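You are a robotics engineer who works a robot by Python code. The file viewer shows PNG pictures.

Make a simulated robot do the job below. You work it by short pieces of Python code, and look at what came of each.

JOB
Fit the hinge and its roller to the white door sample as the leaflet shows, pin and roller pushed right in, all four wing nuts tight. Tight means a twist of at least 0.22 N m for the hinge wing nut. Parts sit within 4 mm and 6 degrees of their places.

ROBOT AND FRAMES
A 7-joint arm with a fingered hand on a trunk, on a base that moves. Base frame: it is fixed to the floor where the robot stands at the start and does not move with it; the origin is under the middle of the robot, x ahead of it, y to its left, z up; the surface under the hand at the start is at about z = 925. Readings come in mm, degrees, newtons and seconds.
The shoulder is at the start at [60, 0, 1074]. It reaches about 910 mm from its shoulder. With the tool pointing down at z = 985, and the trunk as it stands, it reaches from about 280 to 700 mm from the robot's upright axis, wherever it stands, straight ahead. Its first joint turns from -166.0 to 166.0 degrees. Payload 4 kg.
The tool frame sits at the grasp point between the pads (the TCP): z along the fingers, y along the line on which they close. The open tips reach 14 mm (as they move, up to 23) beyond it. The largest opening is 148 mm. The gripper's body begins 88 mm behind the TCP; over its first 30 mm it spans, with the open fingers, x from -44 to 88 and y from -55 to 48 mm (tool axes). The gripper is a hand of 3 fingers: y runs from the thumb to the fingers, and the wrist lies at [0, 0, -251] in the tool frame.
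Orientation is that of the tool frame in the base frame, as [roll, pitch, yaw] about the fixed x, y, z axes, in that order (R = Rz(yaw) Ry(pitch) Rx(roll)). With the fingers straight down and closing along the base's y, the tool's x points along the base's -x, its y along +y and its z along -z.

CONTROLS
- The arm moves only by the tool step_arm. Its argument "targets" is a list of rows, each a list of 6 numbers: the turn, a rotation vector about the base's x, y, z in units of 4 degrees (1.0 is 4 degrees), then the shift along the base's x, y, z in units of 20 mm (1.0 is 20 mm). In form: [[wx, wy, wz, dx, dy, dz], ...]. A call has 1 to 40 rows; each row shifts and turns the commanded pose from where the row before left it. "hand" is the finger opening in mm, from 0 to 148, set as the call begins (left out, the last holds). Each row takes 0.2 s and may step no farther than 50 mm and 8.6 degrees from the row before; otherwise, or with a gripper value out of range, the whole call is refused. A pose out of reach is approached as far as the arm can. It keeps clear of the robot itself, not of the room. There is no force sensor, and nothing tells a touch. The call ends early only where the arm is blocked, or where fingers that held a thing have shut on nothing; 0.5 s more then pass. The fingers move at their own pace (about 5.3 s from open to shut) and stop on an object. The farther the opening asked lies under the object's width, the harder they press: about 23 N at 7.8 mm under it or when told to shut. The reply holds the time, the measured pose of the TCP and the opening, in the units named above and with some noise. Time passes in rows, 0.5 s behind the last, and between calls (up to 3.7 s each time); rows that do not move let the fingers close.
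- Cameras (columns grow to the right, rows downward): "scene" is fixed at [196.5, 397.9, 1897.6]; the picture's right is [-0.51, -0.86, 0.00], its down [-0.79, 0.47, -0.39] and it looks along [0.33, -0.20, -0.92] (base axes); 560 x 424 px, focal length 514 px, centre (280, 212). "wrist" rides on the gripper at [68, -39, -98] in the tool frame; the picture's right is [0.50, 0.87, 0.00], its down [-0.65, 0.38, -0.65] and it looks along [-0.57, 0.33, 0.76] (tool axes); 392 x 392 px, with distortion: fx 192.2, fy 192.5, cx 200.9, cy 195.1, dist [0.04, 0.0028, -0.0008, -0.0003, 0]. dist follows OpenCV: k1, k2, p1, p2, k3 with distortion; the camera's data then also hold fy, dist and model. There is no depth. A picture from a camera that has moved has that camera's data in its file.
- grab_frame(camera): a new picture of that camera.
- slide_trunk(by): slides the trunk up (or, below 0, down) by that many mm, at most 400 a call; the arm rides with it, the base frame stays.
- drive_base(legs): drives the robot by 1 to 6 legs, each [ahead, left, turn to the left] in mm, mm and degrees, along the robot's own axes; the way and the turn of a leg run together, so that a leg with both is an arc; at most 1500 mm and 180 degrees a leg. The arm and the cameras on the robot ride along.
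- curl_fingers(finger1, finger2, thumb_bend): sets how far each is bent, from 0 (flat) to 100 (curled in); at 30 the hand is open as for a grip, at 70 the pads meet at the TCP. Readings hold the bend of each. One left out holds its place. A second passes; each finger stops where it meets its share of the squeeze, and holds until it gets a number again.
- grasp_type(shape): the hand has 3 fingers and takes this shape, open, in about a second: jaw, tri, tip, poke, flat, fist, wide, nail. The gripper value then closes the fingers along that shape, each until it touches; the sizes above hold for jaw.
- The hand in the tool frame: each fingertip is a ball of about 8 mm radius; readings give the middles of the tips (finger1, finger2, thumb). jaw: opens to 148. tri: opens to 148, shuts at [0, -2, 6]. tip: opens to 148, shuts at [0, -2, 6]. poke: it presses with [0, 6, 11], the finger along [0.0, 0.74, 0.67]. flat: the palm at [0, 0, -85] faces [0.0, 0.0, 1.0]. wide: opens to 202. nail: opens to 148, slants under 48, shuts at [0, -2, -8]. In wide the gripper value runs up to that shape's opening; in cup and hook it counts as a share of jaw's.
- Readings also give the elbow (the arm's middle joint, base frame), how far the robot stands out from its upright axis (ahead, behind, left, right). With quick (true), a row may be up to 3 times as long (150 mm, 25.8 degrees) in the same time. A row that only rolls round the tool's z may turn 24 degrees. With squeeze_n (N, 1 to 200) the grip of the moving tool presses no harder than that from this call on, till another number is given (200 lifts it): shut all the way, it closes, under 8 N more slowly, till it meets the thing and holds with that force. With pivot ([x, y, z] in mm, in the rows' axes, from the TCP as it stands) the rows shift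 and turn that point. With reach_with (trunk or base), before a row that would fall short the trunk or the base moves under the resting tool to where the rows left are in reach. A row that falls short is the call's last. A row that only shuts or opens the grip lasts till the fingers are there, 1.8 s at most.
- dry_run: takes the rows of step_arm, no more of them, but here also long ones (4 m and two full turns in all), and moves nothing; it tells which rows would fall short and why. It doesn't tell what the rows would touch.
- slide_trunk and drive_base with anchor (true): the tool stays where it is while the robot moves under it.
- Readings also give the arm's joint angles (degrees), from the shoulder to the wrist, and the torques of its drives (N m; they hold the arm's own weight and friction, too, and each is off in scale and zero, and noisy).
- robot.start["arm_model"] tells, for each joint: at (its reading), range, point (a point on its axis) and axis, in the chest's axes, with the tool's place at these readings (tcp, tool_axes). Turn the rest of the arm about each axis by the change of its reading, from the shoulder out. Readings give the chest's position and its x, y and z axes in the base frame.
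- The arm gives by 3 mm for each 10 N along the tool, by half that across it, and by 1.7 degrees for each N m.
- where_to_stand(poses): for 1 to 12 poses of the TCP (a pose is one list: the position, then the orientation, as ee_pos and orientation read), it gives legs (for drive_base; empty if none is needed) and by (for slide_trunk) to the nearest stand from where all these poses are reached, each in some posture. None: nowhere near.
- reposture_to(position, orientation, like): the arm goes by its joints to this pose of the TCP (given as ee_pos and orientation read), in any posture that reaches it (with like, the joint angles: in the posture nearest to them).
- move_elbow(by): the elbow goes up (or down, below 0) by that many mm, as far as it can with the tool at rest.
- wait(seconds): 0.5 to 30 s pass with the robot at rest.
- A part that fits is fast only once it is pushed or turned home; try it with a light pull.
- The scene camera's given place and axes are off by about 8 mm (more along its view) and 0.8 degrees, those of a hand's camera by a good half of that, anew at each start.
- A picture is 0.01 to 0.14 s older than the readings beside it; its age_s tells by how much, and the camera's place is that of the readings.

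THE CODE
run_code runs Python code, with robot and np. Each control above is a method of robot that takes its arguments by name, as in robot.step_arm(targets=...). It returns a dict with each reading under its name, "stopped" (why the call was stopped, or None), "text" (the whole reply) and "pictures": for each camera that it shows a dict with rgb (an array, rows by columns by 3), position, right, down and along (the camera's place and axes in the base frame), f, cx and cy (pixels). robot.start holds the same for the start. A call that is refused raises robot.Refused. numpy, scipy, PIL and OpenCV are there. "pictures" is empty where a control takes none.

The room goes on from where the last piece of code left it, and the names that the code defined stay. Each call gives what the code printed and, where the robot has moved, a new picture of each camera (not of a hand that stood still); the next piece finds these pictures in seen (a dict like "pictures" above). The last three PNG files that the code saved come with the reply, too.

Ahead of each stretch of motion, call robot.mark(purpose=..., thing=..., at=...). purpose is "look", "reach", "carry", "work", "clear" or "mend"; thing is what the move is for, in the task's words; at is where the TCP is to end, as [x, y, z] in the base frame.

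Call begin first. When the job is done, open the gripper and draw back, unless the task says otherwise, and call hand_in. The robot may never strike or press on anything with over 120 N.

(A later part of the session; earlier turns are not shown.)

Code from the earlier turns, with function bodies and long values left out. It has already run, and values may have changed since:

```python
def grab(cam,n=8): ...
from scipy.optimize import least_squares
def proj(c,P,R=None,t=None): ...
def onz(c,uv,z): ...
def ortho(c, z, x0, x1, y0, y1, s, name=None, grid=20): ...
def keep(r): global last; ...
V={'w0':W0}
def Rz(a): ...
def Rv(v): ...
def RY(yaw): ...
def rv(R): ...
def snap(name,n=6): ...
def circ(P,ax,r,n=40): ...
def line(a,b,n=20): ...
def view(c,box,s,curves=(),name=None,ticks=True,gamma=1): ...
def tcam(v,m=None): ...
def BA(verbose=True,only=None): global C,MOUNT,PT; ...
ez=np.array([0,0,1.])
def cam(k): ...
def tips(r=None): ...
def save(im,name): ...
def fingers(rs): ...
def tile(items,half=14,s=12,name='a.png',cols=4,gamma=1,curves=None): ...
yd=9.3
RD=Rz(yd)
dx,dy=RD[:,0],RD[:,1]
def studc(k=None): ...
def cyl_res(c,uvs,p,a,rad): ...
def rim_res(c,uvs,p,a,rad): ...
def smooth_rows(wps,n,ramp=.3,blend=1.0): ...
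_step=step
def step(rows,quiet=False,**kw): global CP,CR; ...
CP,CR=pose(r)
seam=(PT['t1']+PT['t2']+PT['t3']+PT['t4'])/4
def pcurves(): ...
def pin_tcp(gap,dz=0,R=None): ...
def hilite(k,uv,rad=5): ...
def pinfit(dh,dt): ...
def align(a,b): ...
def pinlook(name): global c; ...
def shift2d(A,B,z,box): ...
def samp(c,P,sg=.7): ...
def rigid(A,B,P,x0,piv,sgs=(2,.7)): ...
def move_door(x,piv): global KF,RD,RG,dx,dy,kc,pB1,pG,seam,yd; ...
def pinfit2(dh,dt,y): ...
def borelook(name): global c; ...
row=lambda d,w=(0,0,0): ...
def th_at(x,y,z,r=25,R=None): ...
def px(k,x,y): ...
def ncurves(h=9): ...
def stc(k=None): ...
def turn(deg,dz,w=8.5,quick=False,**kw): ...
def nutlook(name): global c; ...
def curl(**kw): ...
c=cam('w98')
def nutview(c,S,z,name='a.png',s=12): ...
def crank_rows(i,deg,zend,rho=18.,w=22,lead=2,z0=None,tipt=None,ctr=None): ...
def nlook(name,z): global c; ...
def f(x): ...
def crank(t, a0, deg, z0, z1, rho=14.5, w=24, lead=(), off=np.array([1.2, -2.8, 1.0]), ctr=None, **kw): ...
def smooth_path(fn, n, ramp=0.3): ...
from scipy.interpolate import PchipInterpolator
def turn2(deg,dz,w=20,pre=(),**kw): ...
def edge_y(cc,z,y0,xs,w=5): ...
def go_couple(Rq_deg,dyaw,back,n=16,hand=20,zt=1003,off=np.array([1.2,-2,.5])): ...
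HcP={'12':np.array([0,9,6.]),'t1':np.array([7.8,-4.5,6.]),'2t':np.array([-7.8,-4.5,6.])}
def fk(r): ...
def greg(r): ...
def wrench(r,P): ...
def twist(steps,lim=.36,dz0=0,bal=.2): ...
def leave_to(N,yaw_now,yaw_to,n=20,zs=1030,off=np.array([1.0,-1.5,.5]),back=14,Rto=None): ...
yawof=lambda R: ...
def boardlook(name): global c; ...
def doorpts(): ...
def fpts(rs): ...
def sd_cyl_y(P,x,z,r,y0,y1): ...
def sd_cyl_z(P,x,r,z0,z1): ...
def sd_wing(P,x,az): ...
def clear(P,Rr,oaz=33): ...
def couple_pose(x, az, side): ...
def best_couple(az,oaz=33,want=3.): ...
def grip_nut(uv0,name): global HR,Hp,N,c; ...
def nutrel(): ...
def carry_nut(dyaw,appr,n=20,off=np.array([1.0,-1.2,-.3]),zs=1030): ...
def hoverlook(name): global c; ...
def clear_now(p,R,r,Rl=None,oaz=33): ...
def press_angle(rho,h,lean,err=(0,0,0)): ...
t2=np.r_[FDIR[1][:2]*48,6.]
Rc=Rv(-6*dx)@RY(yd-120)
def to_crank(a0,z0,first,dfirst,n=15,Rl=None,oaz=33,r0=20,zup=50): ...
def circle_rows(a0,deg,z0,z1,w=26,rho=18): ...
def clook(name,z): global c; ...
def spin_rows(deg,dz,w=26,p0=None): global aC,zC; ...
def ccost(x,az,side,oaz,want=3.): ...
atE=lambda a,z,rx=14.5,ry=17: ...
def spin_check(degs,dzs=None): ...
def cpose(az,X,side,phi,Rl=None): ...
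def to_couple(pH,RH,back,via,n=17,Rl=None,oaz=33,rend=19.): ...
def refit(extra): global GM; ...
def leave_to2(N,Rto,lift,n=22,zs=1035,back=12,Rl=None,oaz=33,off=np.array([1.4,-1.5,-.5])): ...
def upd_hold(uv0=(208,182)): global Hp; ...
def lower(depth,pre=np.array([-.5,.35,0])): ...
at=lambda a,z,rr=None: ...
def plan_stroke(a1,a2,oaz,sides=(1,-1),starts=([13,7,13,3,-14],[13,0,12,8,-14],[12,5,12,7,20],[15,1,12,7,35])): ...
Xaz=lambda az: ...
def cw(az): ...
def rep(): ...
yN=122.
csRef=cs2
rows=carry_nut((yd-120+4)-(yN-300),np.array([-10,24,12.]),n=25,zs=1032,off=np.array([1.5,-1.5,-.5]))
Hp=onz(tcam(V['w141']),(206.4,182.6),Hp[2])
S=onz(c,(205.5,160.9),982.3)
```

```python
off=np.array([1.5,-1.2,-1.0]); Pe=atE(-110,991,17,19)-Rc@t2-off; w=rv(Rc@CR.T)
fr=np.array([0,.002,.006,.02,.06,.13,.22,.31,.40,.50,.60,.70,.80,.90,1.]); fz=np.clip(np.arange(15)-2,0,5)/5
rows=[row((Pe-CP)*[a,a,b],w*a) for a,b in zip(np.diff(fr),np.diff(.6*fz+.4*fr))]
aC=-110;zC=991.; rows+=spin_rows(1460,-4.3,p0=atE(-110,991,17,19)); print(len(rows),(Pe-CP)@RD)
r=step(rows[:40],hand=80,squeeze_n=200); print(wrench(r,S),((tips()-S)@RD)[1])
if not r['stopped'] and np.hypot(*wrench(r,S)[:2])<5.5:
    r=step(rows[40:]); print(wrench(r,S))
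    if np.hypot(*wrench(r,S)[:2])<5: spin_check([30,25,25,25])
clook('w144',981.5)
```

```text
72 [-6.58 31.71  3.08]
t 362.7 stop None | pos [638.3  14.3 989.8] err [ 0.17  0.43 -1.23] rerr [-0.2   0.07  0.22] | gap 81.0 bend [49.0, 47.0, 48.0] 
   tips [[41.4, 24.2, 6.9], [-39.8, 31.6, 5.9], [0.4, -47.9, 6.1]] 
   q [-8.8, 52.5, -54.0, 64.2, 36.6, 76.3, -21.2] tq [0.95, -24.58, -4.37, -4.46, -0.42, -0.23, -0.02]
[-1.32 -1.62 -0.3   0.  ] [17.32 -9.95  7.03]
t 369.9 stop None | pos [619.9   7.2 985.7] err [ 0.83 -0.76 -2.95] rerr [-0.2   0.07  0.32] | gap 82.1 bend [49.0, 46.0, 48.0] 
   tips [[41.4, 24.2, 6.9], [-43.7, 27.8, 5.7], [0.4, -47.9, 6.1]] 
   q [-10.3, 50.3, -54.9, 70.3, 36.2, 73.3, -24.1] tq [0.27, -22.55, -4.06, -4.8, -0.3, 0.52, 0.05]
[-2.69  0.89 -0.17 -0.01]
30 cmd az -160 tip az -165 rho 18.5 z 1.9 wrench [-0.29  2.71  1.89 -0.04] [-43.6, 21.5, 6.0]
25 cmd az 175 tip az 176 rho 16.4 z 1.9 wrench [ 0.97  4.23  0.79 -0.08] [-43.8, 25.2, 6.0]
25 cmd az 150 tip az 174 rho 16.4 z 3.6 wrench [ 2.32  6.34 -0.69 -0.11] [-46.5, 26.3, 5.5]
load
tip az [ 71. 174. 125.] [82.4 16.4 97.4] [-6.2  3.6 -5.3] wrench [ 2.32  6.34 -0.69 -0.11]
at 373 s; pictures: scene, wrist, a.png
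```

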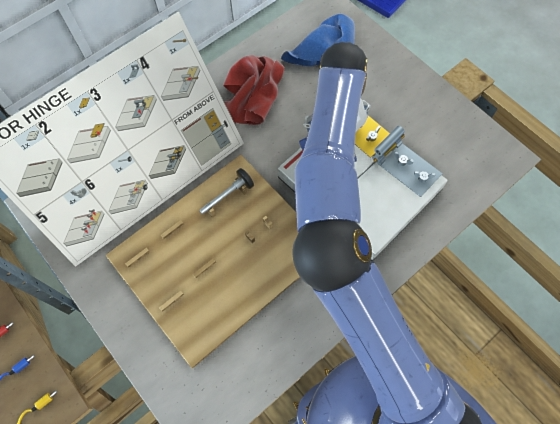

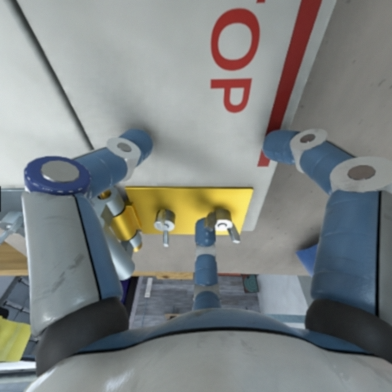

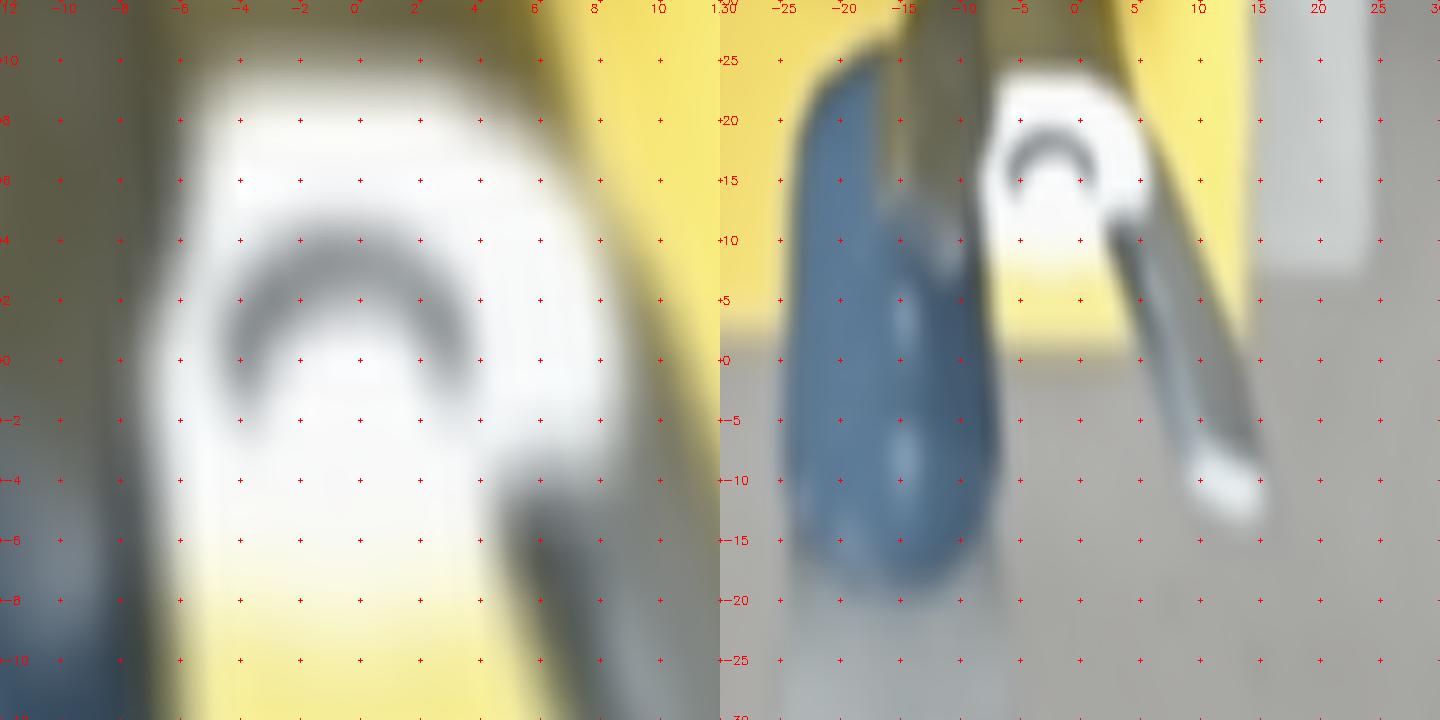

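```python
S=S-.3*dx+.2*dy; Hp=HcP['t1'].copy(); RA=RY(yd-120+9); off=np.array([1.2,-1.2,-1.3])
TA=np.r_[S[:2],986]-RA@Hp-off; P0=CP.copy();R0_=CR.copy();w=rv(RA@CR.T); back=RD@[-3,-7,0]
pp=PchipInterpolator([0,.06,.22,.72,.8,1],np.array([P0,P0+back+4*ez,P0+back*1.3+24*ez,TA+19*ez,TA+16*ez,TA])); yy=PchipInterpolator([0,.15,.7,1],[0,0,1,1])
rows=smooth_path(lambda t:(pp(t),Rv(float(yy(t))*w)@R0_),15,.12)
robot.mark(purpose='reach',thing='wing nut',at=[float(x) for x in TA])
r=step(rows,hand=20); clook('w145',981.5)
```

```text
t 376.5 stop None | pos [640.2 -35.5 991.9] err [ 0.15 -1.03 -1.4 ] rerr [-0.27  0.24 -0.12] | gap 21.1 bend [65.0, 64.0, 64.0] 
   tips [[14.8, 9.8, 5.7], [-15.9, 8.2, 5.6], [0.1, -18.1, 5.9]] 
   q [5.3, 57.4, -48.2, 48.9, 38.7, 86.1, -31.6] tq [-0.54, -26.6, -3.17, -5.0, 0.02, -0.02, -0.07]
tip az [   7.  -85. -173.] [15.  26.4 16.6] [3.8 4.1 3.8] wrench [-0.31 -0.03  0.11  0.01]
at 377 s; pictures: scene, wrist, a.png
```

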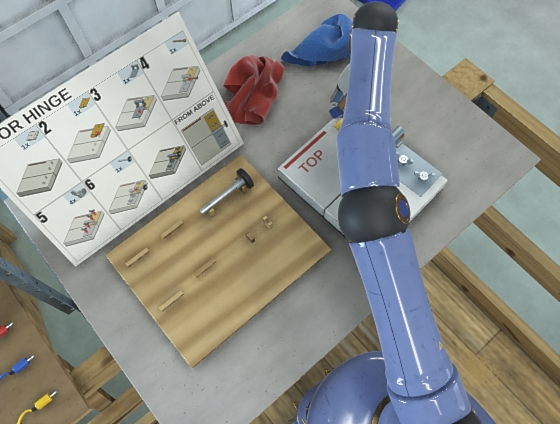

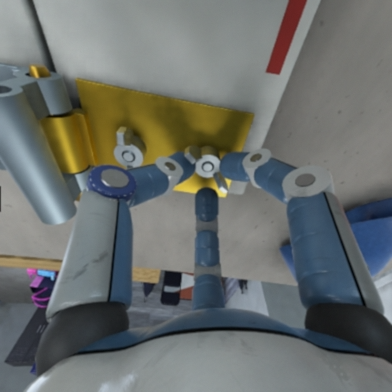

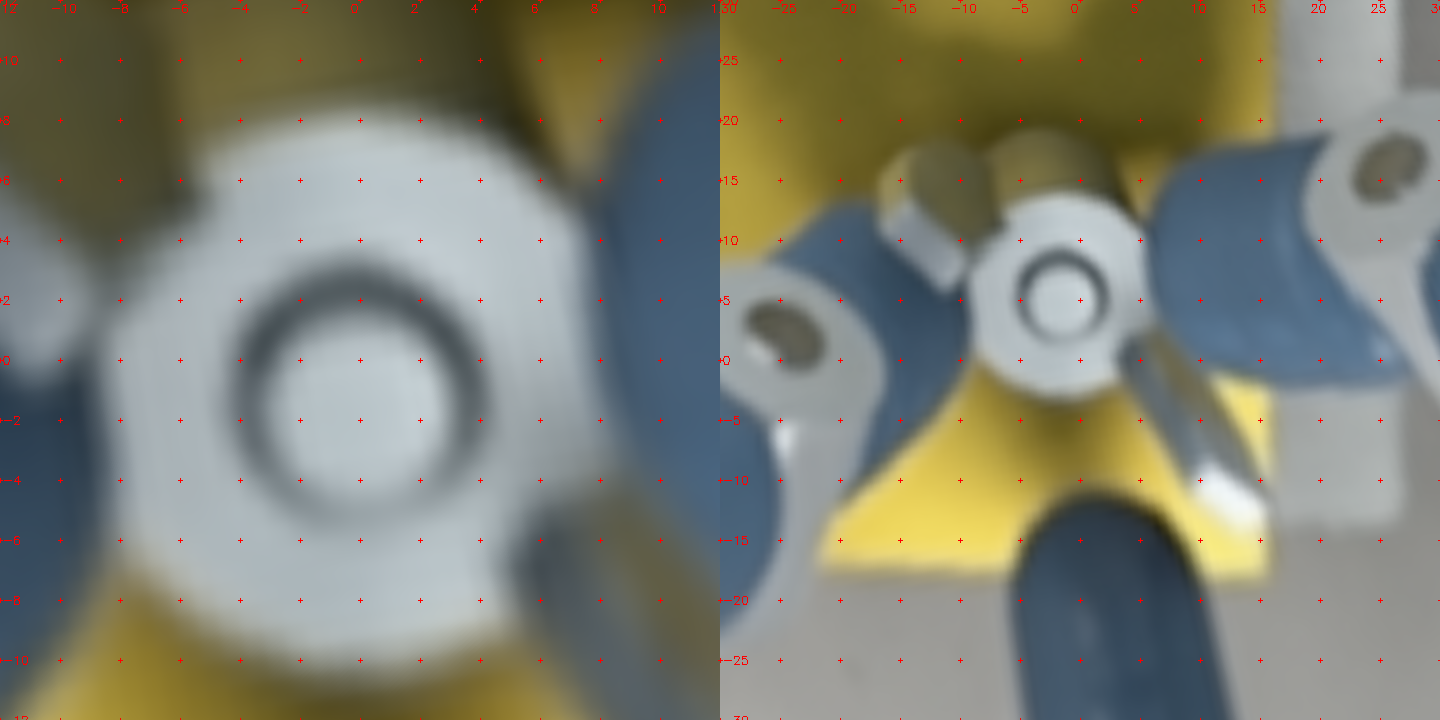

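```python
S=S-1.0*dy
robot.mark(purpose='work',thing='wing nut',at=[float(x) for x in CP])
r=turn2(42,0,w=8,pre=[row(.7*dx-.8*dy)]); print(wrench(r,S))
if -wrench(r,S)[3]<.35: twist([9,7,6],lim=.35)
clook('w146',981.5)
```

```text
t 378.6 stop None | pos [635.3 -38.3 991.4] err [ 0.84 -3.07 -1.9 ] rerr [-0.14  0.01  0.08] | gap 20.0 bend [63.0, 64.0, 65.0] 
   tips [[19.2, 8.2, 7.5], [-15.9, 8.2, 5.6], [0.1, -18.1, 5.9]] 
   q [2.8, 58.3, -55.1, 51.7, 44.2, 86.7, 6.8] tq [-1.74, -26.73, -2.57, -6.29, 0.97, -0.34, 0.13]
[ 3.33  0.79  0.78 -0.16]
9 wrench [ 3.6  -0.28  1.13 -0.25] err [-0.7 -1.6 -2.9] 0.28 az [ -33. -136.  142.] [15.4 28.2 17.1] [0.6 2.5 2.2] None
7 wrench [ 1.48 -1.03  0.5  -0.3 ] err [ 0.6 -1.4 -3.4] 0.88 az [ -39. -142.  135.] [15.9 27.9 16.7] [0.2 1.9 1.8] None
6 wrench [ 1.51 -1.01  0.86 -0.4 ] err [ 1.1 -1.5 -4.1] 1.08 az [ -45. -148.  129.] [16.  27.9 16.5] [-0.6  1.2  1.1] None
tip az [ -45. -148.  129.] [16.  27.9 16.5] [-0.6  1.2  1.1] wrench [ 1.51 -1.01  0.86 -0.4 ]
at 381 s; pictures: scene, wrist, a.png
```

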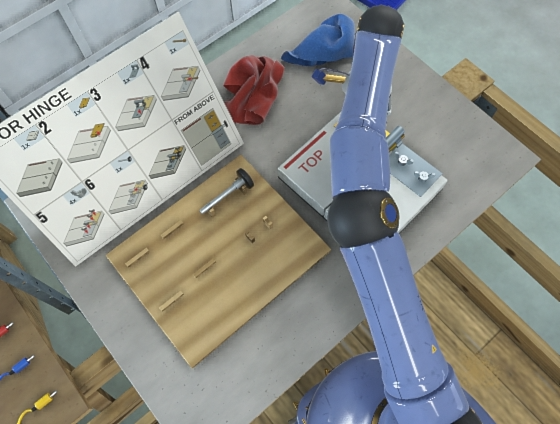

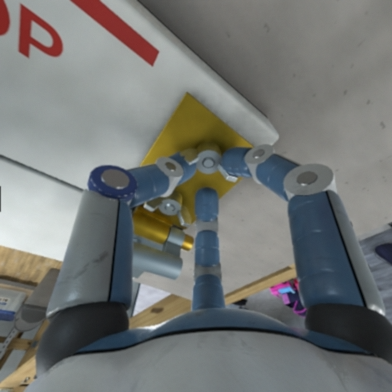

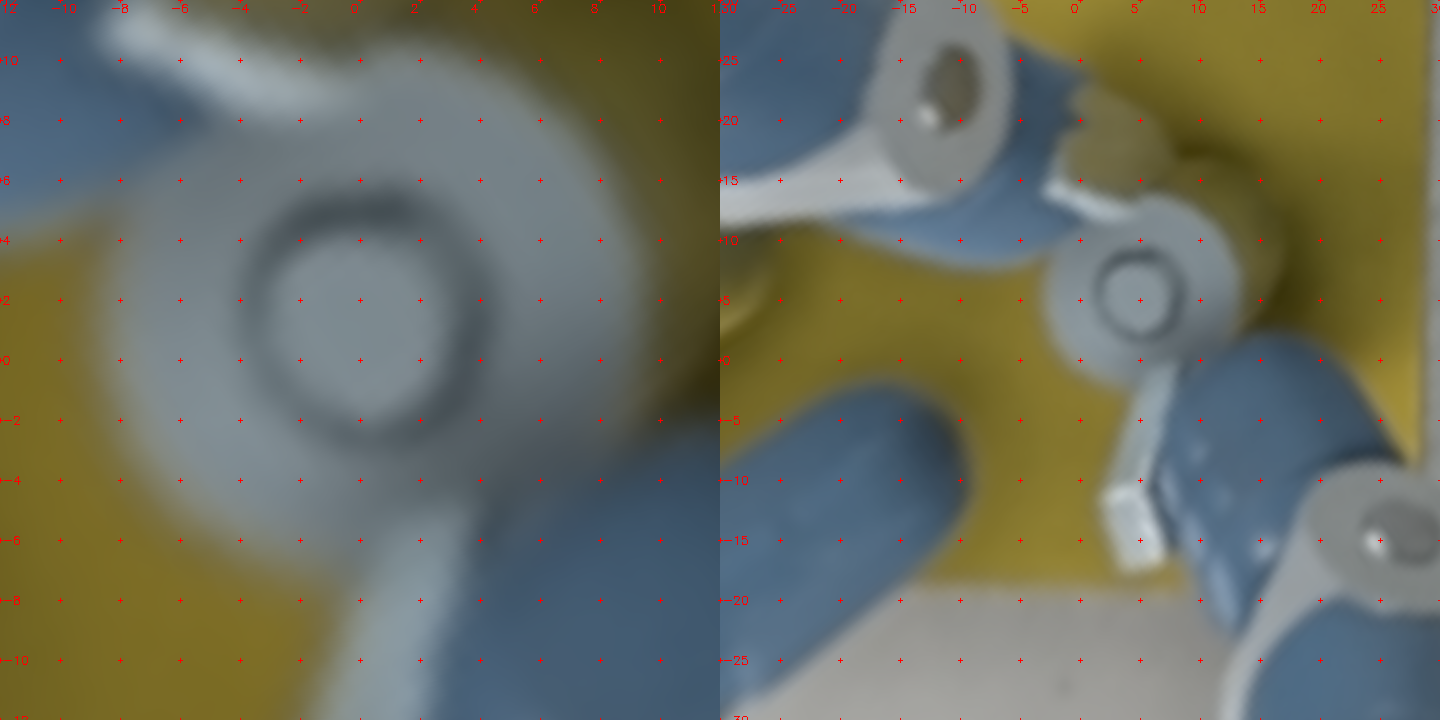

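```python
S1=S.copy()
Rm=np.array([635,265,965.])
for k in V:
    try: cc=cam(k)
    except Exception as e: continue
    d=Rm-cc['position']
    if d@cc['along']<30: continue
    uv=proj(cc,np.array([[642,226,965],[622,338,965.]]))
    if (uv>5).all() and (uv[:,0]<387).all() and (uv[:,1]<310).all() and np.linalg.norm(d)<260: print(k,uv.round().tolist(),round(np.linalg.norm(d)),round(np.degrees(np.arctan2(-d[1],-d[0]))),round(np.degrees(np.arcsin(-d[2]/np.linalg.norm(d)))))
ortho(csRef,965,590,690,200,355,8,'a.png',grid=10); print([k for k in PT])
```

```text
w2 [[78.0, 167.0], [172.0, 199.0]] 259 180 47
w18 [[346.0, 246.0], [293.0, 191.0]] 239 94 31
w19 [[342.0, 276.0], [276.0, 220.0]] 206 89 26
w20 [[340.0, 276.0], [273.0, 220.0]] 204 89 26
w21 [[334.0, 264.0], [270.0, 207.0]] 211 89 29
w22 [[334.0, 264.0], [270.0, 207.0]] 211 89 29
w74 [[145.0, 223.0], [230.0, 258.0]] 216 -141 36
w75 [[139.0, 247.0], [233.0, 281.0]] 202 -141 30
w76 [[139.0, 248.0], [233.0, 281.0]] 202 -141 30
w77 [[142.0, 236.0], [231.0, 270.0]] 209 -141 33
['BFL', 'BNR', 'Bh1', 'Bh2', 'Bk', 'bFL', 'bFR', 'bNL', 'bNR', 'batt', 'bh1', 'bh2', 'boardNR', 'dFL', 'dFR', 'dNL', 'dNR', 'gNL', 'gNR', 'gh1', 'gh2', 'gkL', 'gkR', 'n1', 'n2', 'n2b', 'n3', 'n4', 'r1', 'r2', 'redL', 'redR', 's1', 's2', 's3', 's4', 'seamL', 'seamR', 't1', 't2', 't3', 't4', 'tubeR']
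at 381 s; pictures: a.png
```

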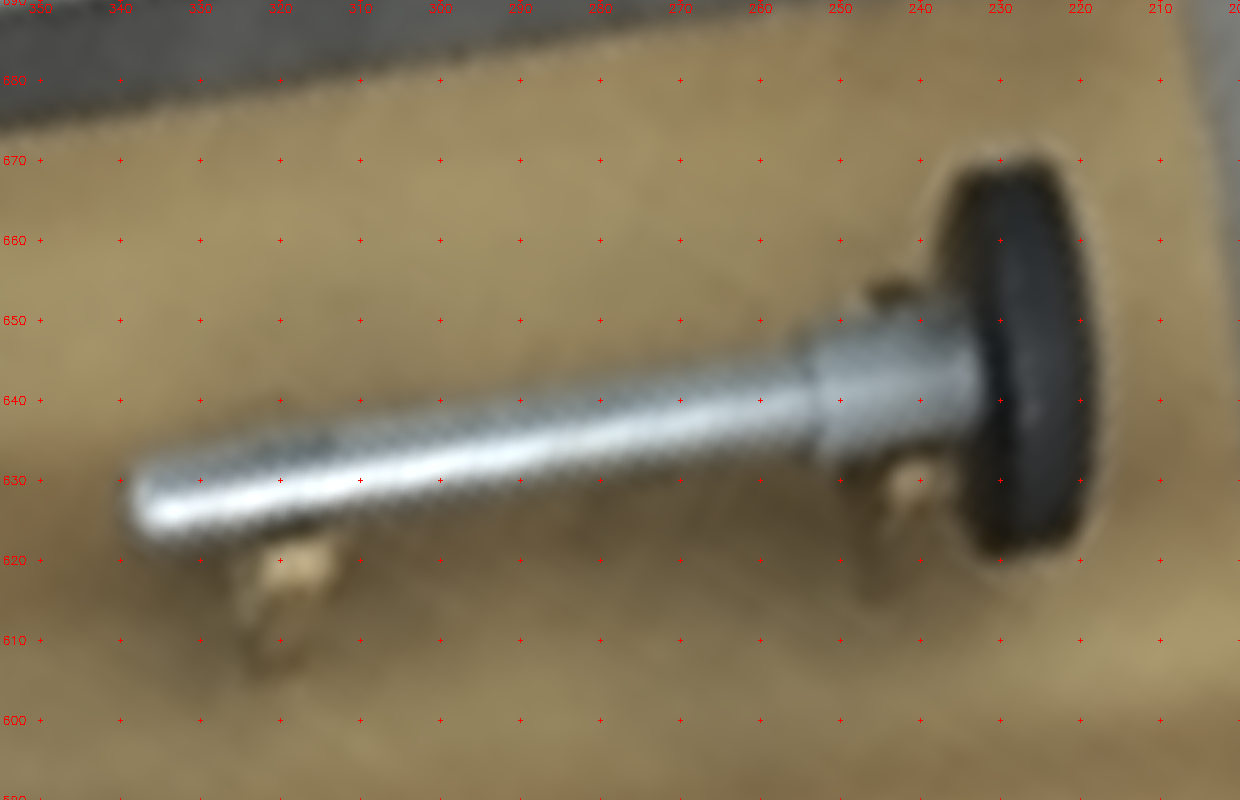

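```python
def rcurves(L=86,cl=21,wt=12,wr=22.5):
    Y=[0,1,0]
    return [circ([0,L,0],Y,4,12),circ([0,0,0],Y,7.3,20),circ([0,-cl,0],Y,7.3,20),circ([0,-cl-1,0],Y,wr,48),circ([0,-cl-wt+1,0],Y,wr,48),line([0,0,0],[0,L,0],12)]
rS=np.array([640.,252.5,965.]); RRo=Rz(8.5)
ims=[]
for k,box in (('w74',(120,190,250,280)),('w75',(115,210,245,300)),('w2',(55,135,185,225)),('w21',(250,190,380,300)),('w91',(170,250,300,340)),('w89',(235,235,365,325))):
    box=(box[0],box[1],box[0]+130,box[1]+100)
    ims.append(view(cam(k),box,6,[rS+cu@RRo.T for cu in rcurves()],gamma=.7))
save(np.vstack([np.hstack(ims[i:i+2]) for i in(0,2,4)]),'a.png')
```

```text
at 381 s; pictures: a.png
```

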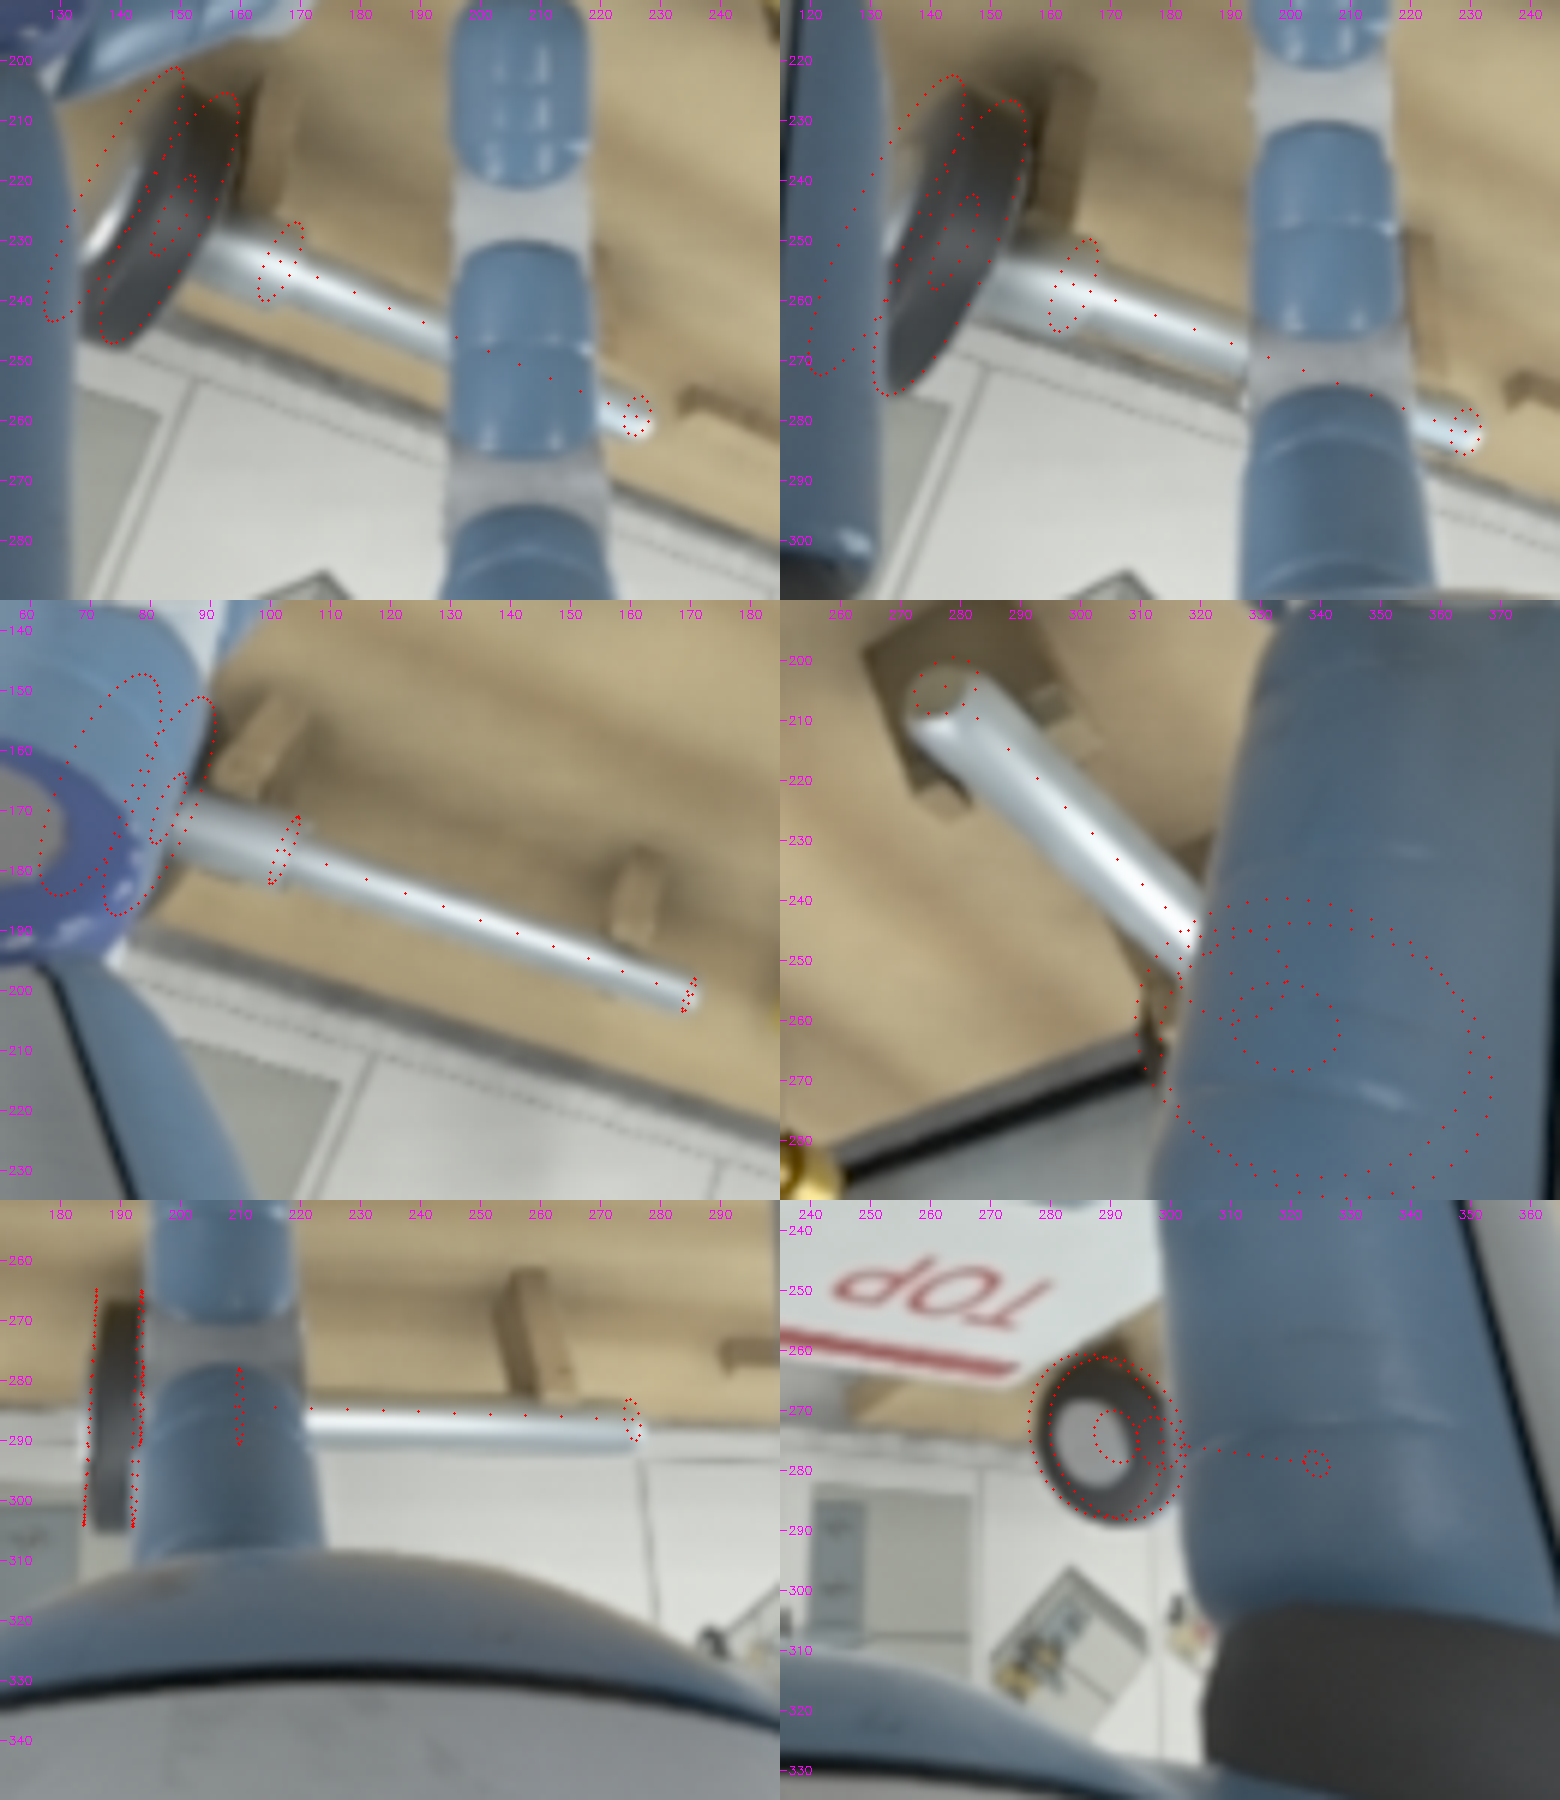

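```python
def pb(k,x,y):
    o={'w74':(120,190,0,0),'w75':(115,210,780,0),'w2':(55,135,0,600),'w21':(250,190,780,600),'w91':(170,250,0,1200),'w89':(235,235,780,1200)}[k]; return np.array([o[0]+(x-o[2])/6,o[1]+(y-o[3])/6])
def f(x):
    p=x[:3];R=Rz(x[3]);L=x[4];a=R[:,1]
    r=[(proj(cam('w21'),p+L*a)[0]-pb('w21',937,691))/1.0,(proj(cam('w89'),p-32*a)[0]-pb('w89',1092,1441))/.6]
    for k,pts in (('w74',[(400,330),(630,420),(230,262)]),('w75',[(1200,340),(1460,433),(1040,280)]),('w2',[(680,992),(400,893),(240,837)]),('w91',[(340,1427),(620,1433)])):
        r.append(cyl_res(cam(k),[pb(k,*u) for u in pts],p,a,0)/.7)
    r.append([(proj(cam('w2'),p+L*a)[0,0]-pb('w2',698,995)[0])/.6,(proj(cam('w91'),p+L*a)[0,0]-pb('w91',637,1430)[0])/.6,(proj(cam('w2'),p)[0,0]-pb('w2',297,850)[0])/.8,(proj(cam('w74'),p)[0,0]-pb('w74',282,268)[0])/.8])
    for P in ([627.5,335],[633.5,290],[641.3,243]): r.append(cyl_res(csRef,proj(csRef,np.r_[P,965.]),p,a,0)/1.)
    return np.concatenate(r)
o=least_squares(f,np.r_[rS+[0,0,1.],8.5,86]); print(o.x,o.cost); rS=o.x[:3];yR=o.x[3];RRo=Rz(yR);RLn=o.x[4]
ct=tcam(V['w79']); cur=[]
for psi in(0,5,10):
    for pit in(0,6,12):
        Rh=Rv([pit,0,0])@RY(psi); tcp=np.array([0,-22.5,6.5])-Rh@[0,0,6]; P=(np.array([0,RLn,0])-tcp)@Rh; print(psi,pit,proj(ct,P).round(1)); cur.append([P])
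view(ct,(230,170,330,270),8,cur,'a.png')
```

```text
[640.01 254.13 966.97   9.33  85.6 ] 19.157602161320323
0 0 [[310.6 222.2]]
0 6 [[304.3 212.5]]
0 12 [[297.8 203.4]]
5 0 [[301.7 227.9]]
5 6 [[296.1 218.2]]
5 12 [[290.3 209. ]]
10 0 [[292.8 233. ]]
10 6 [[287.8 223.2]]
10 12 [[282.7 213.9]]
at 381 s; pictures: a.png
```

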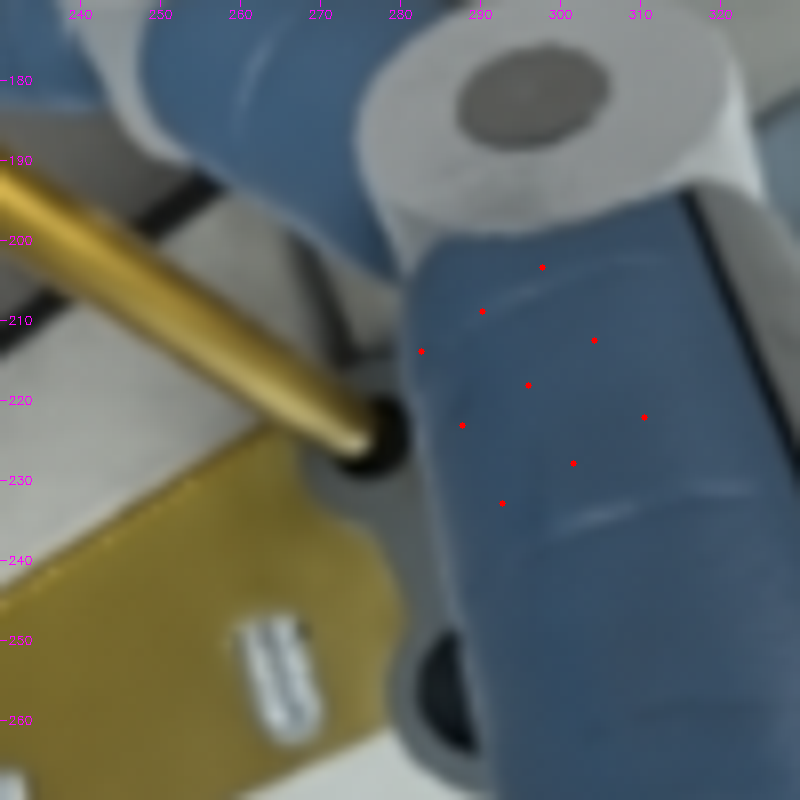

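```python
Rr_=RRo@Rv([6,0,0])@RY(180)
ctr=rS+RRo@[0,-29.8,13.3]; Gr=ctr-Rr_@[0,0,6]
print(Gr,proj(ct,(rS+RRo@[0,RLn,0]-Gr)@Rr_),(np.array([F[0] for F in fingers(15)])@Rr_.T+Gr-rS)@RRo)
pv=CP+CR@Hp; P1=pv+Rz(14)@(CP-pv); R1=Rz(14)@CR; G=Gr+24*ez-[1.5,-1,-1]; P0=CP.copy();R0_=CR.copy();w=rv(Rr_@R1.T)
pp=PchipInterpolator([0,.09,.26,.45,.85,1],np.array([P0,P1+3*ez,P1+30*ez,np.r_[P1[:2]*.8+G[:2]*.2,1034],np.r_[P1[:2]*.08+G[:2]*.92,1026],G]))
y1=PchipInterpolator([0,.09,1],[0,14,14]); y2=PchipInterpolator([0,.25,.9,1],[0,0,1,1])
rows=smooth_path(lambda t:(pp(t),Rv(float(y2(t))*w)@Rz(float(y1(t)))@R0_),19,.14); a=np.array(rows); print(np.linalg.norm(a[:,:3],axis=1).max()*4,np.linalg.norm(a[:,3:],axis=1).max()*20)
robot.mark(purpose='reach',thing='roller',at=[float(x) for x in Gr])
r=step(rows,hand=34,quick=bool(np.linalg.norm(a[:,:3],axis=1).max()*4>8.5))
snap('w147'); c=cam('w147'); print((tips()-rS)@RRo)
rc=lambda: rcurves(RLn,21,11,22)
view(c,(0,30,280,230),5,[rS+cu@RRo.T for cu in rc()],'a.png',gamma=.7)
s=grab('scene',10); cs2=dict(C['s']); cs2['rgb']=s['rgb']
xs=rigid(csRef,cs2,doorpts(),[0,0,0],np.r_[seam[:2],967],sgs=(1.5,.7))
view(cs2,(330,95,460,205),8,studc(),'b.png')
```

```text
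[644.95 224.11 986.23] [[35.49 69.82]] [[ 12.99 -37.26  12.52]
 [-12.99 -37.26  12.52]
 [  0.   -14.88  14.87]]
6.971670831234724 34.87030975863205
t 385.5 stop None | pos [ 644.6  225.8 1009.2] err [ 1.15  0.69 -2.03] rerr [-0.1  -0.02  0.07] | gap 33.0 bend [61.0, 61.0, 61.0] 
   tips [[21.7, 12.9, 6.5], [-21.3, 11.9, 5.9], [-0.4, -25.1, 6.0]] 
   q [-28.2, 52.5, -60.9, 65.8, 49.0, 87.7, 55.3] tq [-0.41, -23.62, -3.93, -4.73, 0.17, -0.07, -0.09]
[[ 21.65 -40.84  34.44]
 [-21.35 -39.96  35.14]
 [ -0.5   -3.12  38.84]]
rigid [0.   0.03 0.  ] med 0.9363386924376726
at 386 s; pictures: scene, wrist, a.png, b.png
```

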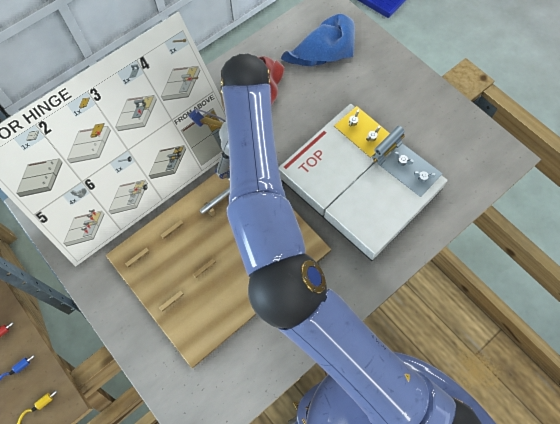

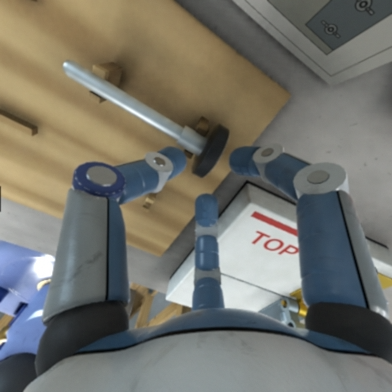

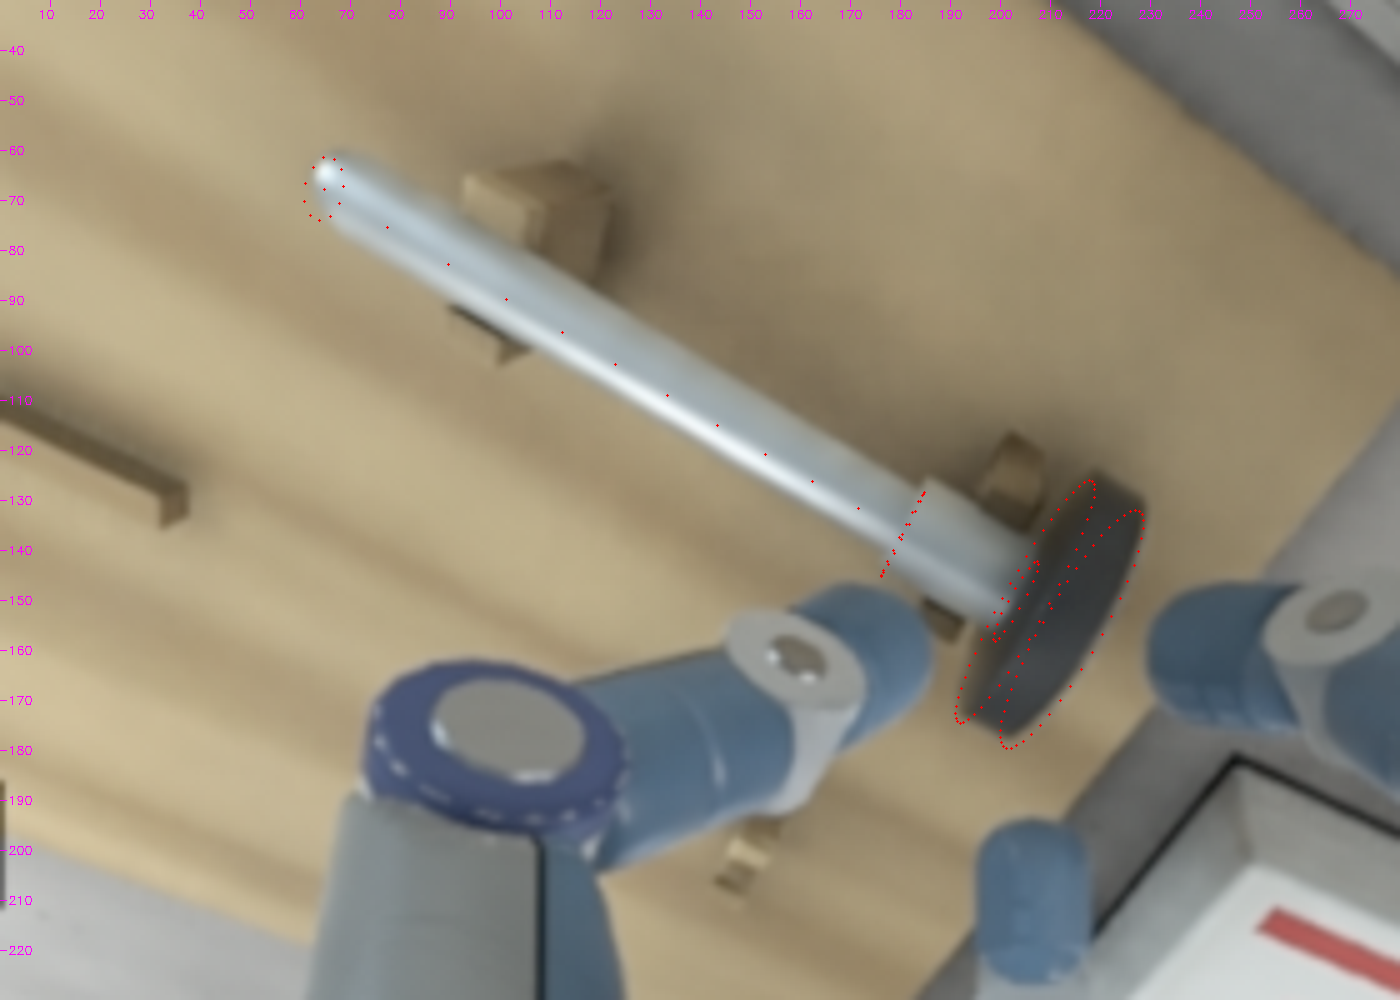

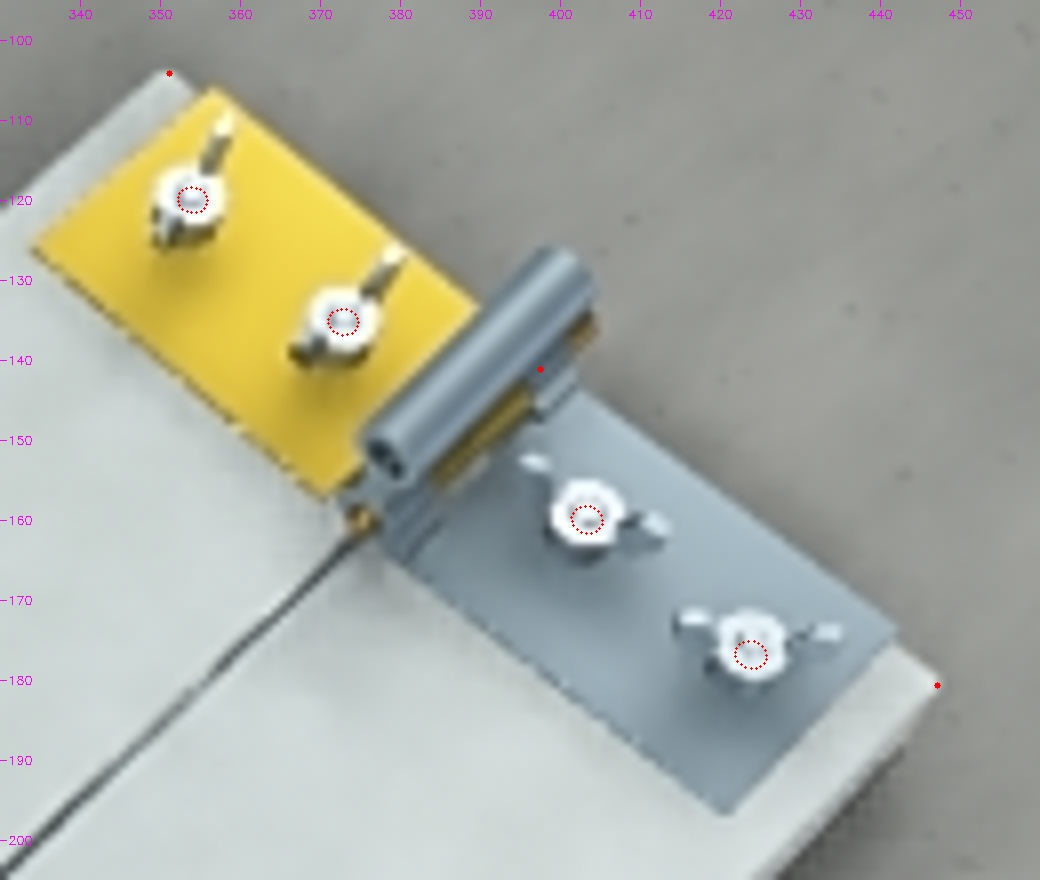

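```python
import inspect
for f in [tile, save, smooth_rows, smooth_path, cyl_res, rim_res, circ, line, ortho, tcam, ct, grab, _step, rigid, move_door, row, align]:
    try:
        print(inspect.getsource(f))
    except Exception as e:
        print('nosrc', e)
print(CP, CR)
print(last['text'][:1500])
snap('w148',10); c=cam('w148')
cur=[rS+cu@RRo.T for cu in rc()]
a=view(c,(0,0,392,392),2.5,cur,name='a.png')
s=grab('scene',10); cs2=dict(C['s']); cs2['rgb']=s['rgb']
view(cs2,(0,0,560,424),2,name='b.png')
```

```text
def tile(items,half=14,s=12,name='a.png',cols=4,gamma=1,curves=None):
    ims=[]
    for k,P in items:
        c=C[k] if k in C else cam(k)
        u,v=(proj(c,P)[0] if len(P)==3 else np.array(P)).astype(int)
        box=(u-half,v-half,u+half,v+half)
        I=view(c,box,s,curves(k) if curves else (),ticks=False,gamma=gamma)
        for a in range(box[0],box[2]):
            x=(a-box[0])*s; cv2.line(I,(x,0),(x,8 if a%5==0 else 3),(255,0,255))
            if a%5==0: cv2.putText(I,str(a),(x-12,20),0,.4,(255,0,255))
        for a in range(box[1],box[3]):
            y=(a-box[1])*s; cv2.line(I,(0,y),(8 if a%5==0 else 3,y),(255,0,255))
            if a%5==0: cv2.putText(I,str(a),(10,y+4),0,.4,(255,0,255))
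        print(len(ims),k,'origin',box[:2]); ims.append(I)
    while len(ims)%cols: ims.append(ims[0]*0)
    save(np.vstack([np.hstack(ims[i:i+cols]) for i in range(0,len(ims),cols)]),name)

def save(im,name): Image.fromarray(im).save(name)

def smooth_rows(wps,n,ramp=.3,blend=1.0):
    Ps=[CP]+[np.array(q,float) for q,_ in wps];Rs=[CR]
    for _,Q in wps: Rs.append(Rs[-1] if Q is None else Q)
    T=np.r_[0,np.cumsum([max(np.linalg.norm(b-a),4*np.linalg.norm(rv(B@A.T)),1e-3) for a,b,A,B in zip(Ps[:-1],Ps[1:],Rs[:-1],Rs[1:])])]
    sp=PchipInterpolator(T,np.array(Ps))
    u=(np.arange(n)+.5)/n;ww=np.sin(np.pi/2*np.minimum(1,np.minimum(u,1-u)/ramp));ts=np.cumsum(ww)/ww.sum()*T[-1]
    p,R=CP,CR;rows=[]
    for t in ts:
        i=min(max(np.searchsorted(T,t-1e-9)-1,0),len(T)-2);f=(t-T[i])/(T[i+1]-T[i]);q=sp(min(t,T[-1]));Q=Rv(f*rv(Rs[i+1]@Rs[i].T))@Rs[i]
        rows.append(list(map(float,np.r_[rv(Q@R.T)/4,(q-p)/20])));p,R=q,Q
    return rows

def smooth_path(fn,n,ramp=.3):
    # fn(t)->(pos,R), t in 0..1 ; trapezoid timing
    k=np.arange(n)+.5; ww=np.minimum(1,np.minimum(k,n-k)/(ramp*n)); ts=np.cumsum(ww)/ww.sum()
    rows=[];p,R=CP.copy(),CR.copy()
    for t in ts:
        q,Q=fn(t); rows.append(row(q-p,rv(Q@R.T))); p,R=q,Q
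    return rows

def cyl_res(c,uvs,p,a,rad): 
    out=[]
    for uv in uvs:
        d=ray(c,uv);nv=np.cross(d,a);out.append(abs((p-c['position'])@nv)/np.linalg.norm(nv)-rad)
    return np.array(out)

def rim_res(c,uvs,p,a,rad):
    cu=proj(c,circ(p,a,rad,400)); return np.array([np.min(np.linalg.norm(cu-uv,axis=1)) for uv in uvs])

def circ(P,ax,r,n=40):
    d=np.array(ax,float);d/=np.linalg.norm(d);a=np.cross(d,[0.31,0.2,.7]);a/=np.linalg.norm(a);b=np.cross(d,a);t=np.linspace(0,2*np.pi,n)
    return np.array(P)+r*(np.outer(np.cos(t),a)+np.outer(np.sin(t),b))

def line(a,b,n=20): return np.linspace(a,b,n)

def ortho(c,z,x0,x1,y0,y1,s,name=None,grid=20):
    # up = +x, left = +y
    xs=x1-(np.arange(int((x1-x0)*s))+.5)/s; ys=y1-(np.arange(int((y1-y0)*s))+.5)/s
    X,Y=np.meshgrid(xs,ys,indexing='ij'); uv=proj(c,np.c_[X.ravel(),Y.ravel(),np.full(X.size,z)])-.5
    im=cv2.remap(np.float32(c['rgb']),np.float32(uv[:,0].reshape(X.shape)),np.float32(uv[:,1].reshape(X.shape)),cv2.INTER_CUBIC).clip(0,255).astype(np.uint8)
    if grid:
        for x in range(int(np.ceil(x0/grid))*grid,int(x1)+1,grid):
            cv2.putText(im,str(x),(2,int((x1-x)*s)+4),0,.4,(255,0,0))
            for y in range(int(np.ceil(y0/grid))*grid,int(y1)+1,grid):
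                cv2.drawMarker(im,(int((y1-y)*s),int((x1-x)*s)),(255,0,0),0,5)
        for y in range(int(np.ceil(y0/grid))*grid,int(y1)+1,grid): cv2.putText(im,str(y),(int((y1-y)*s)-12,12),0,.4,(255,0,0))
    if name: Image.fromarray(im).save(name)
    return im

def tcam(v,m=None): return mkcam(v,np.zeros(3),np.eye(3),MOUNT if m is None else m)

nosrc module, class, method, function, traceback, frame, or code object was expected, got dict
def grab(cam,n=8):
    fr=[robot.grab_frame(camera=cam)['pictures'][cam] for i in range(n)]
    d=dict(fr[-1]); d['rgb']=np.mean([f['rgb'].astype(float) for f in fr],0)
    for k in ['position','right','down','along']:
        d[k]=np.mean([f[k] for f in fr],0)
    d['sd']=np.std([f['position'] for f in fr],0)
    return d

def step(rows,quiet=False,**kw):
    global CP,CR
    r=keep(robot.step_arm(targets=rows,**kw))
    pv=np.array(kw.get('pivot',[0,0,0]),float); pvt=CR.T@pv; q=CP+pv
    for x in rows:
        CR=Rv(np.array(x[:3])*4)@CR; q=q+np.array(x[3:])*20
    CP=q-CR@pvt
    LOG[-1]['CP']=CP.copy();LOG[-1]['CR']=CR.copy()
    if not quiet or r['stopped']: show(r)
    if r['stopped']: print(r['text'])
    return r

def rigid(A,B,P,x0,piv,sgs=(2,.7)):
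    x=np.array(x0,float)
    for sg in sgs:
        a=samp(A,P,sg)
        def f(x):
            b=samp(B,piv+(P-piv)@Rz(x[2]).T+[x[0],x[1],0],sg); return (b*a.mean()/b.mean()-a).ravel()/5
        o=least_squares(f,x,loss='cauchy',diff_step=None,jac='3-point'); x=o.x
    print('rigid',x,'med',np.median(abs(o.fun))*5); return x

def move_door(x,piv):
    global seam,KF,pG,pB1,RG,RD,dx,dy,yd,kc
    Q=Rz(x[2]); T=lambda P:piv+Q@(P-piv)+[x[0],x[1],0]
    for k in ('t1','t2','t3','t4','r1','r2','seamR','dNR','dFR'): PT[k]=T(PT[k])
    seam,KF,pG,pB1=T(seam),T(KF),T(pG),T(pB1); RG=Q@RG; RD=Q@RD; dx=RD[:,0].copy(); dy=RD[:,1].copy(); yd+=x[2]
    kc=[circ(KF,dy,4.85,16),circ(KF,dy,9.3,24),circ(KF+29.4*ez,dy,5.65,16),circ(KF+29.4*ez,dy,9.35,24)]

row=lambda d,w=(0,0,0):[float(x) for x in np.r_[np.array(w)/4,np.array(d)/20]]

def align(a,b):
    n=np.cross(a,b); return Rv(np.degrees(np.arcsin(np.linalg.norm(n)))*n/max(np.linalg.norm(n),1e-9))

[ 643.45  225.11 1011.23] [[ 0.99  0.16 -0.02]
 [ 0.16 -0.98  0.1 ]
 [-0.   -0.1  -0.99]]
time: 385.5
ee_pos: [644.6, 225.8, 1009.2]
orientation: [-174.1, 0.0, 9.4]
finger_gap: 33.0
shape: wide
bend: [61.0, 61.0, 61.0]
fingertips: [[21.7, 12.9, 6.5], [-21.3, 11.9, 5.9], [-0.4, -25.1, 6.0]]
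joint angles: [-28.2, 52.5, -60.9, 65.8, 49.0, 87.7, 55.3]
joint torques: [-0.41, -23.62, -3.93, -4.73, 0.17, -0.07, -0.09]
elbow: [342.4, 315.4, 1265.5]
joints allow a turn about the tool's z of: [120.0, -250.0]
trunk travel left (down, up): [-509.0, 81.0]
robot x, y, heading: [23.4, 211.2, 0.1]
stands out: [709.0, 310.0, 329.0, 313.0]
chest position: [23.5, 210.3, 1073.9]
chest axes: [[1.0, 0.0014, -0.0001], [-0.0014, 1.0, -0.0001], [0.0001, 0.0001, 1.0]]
at 386 s; pictures: a.png, b.png
```

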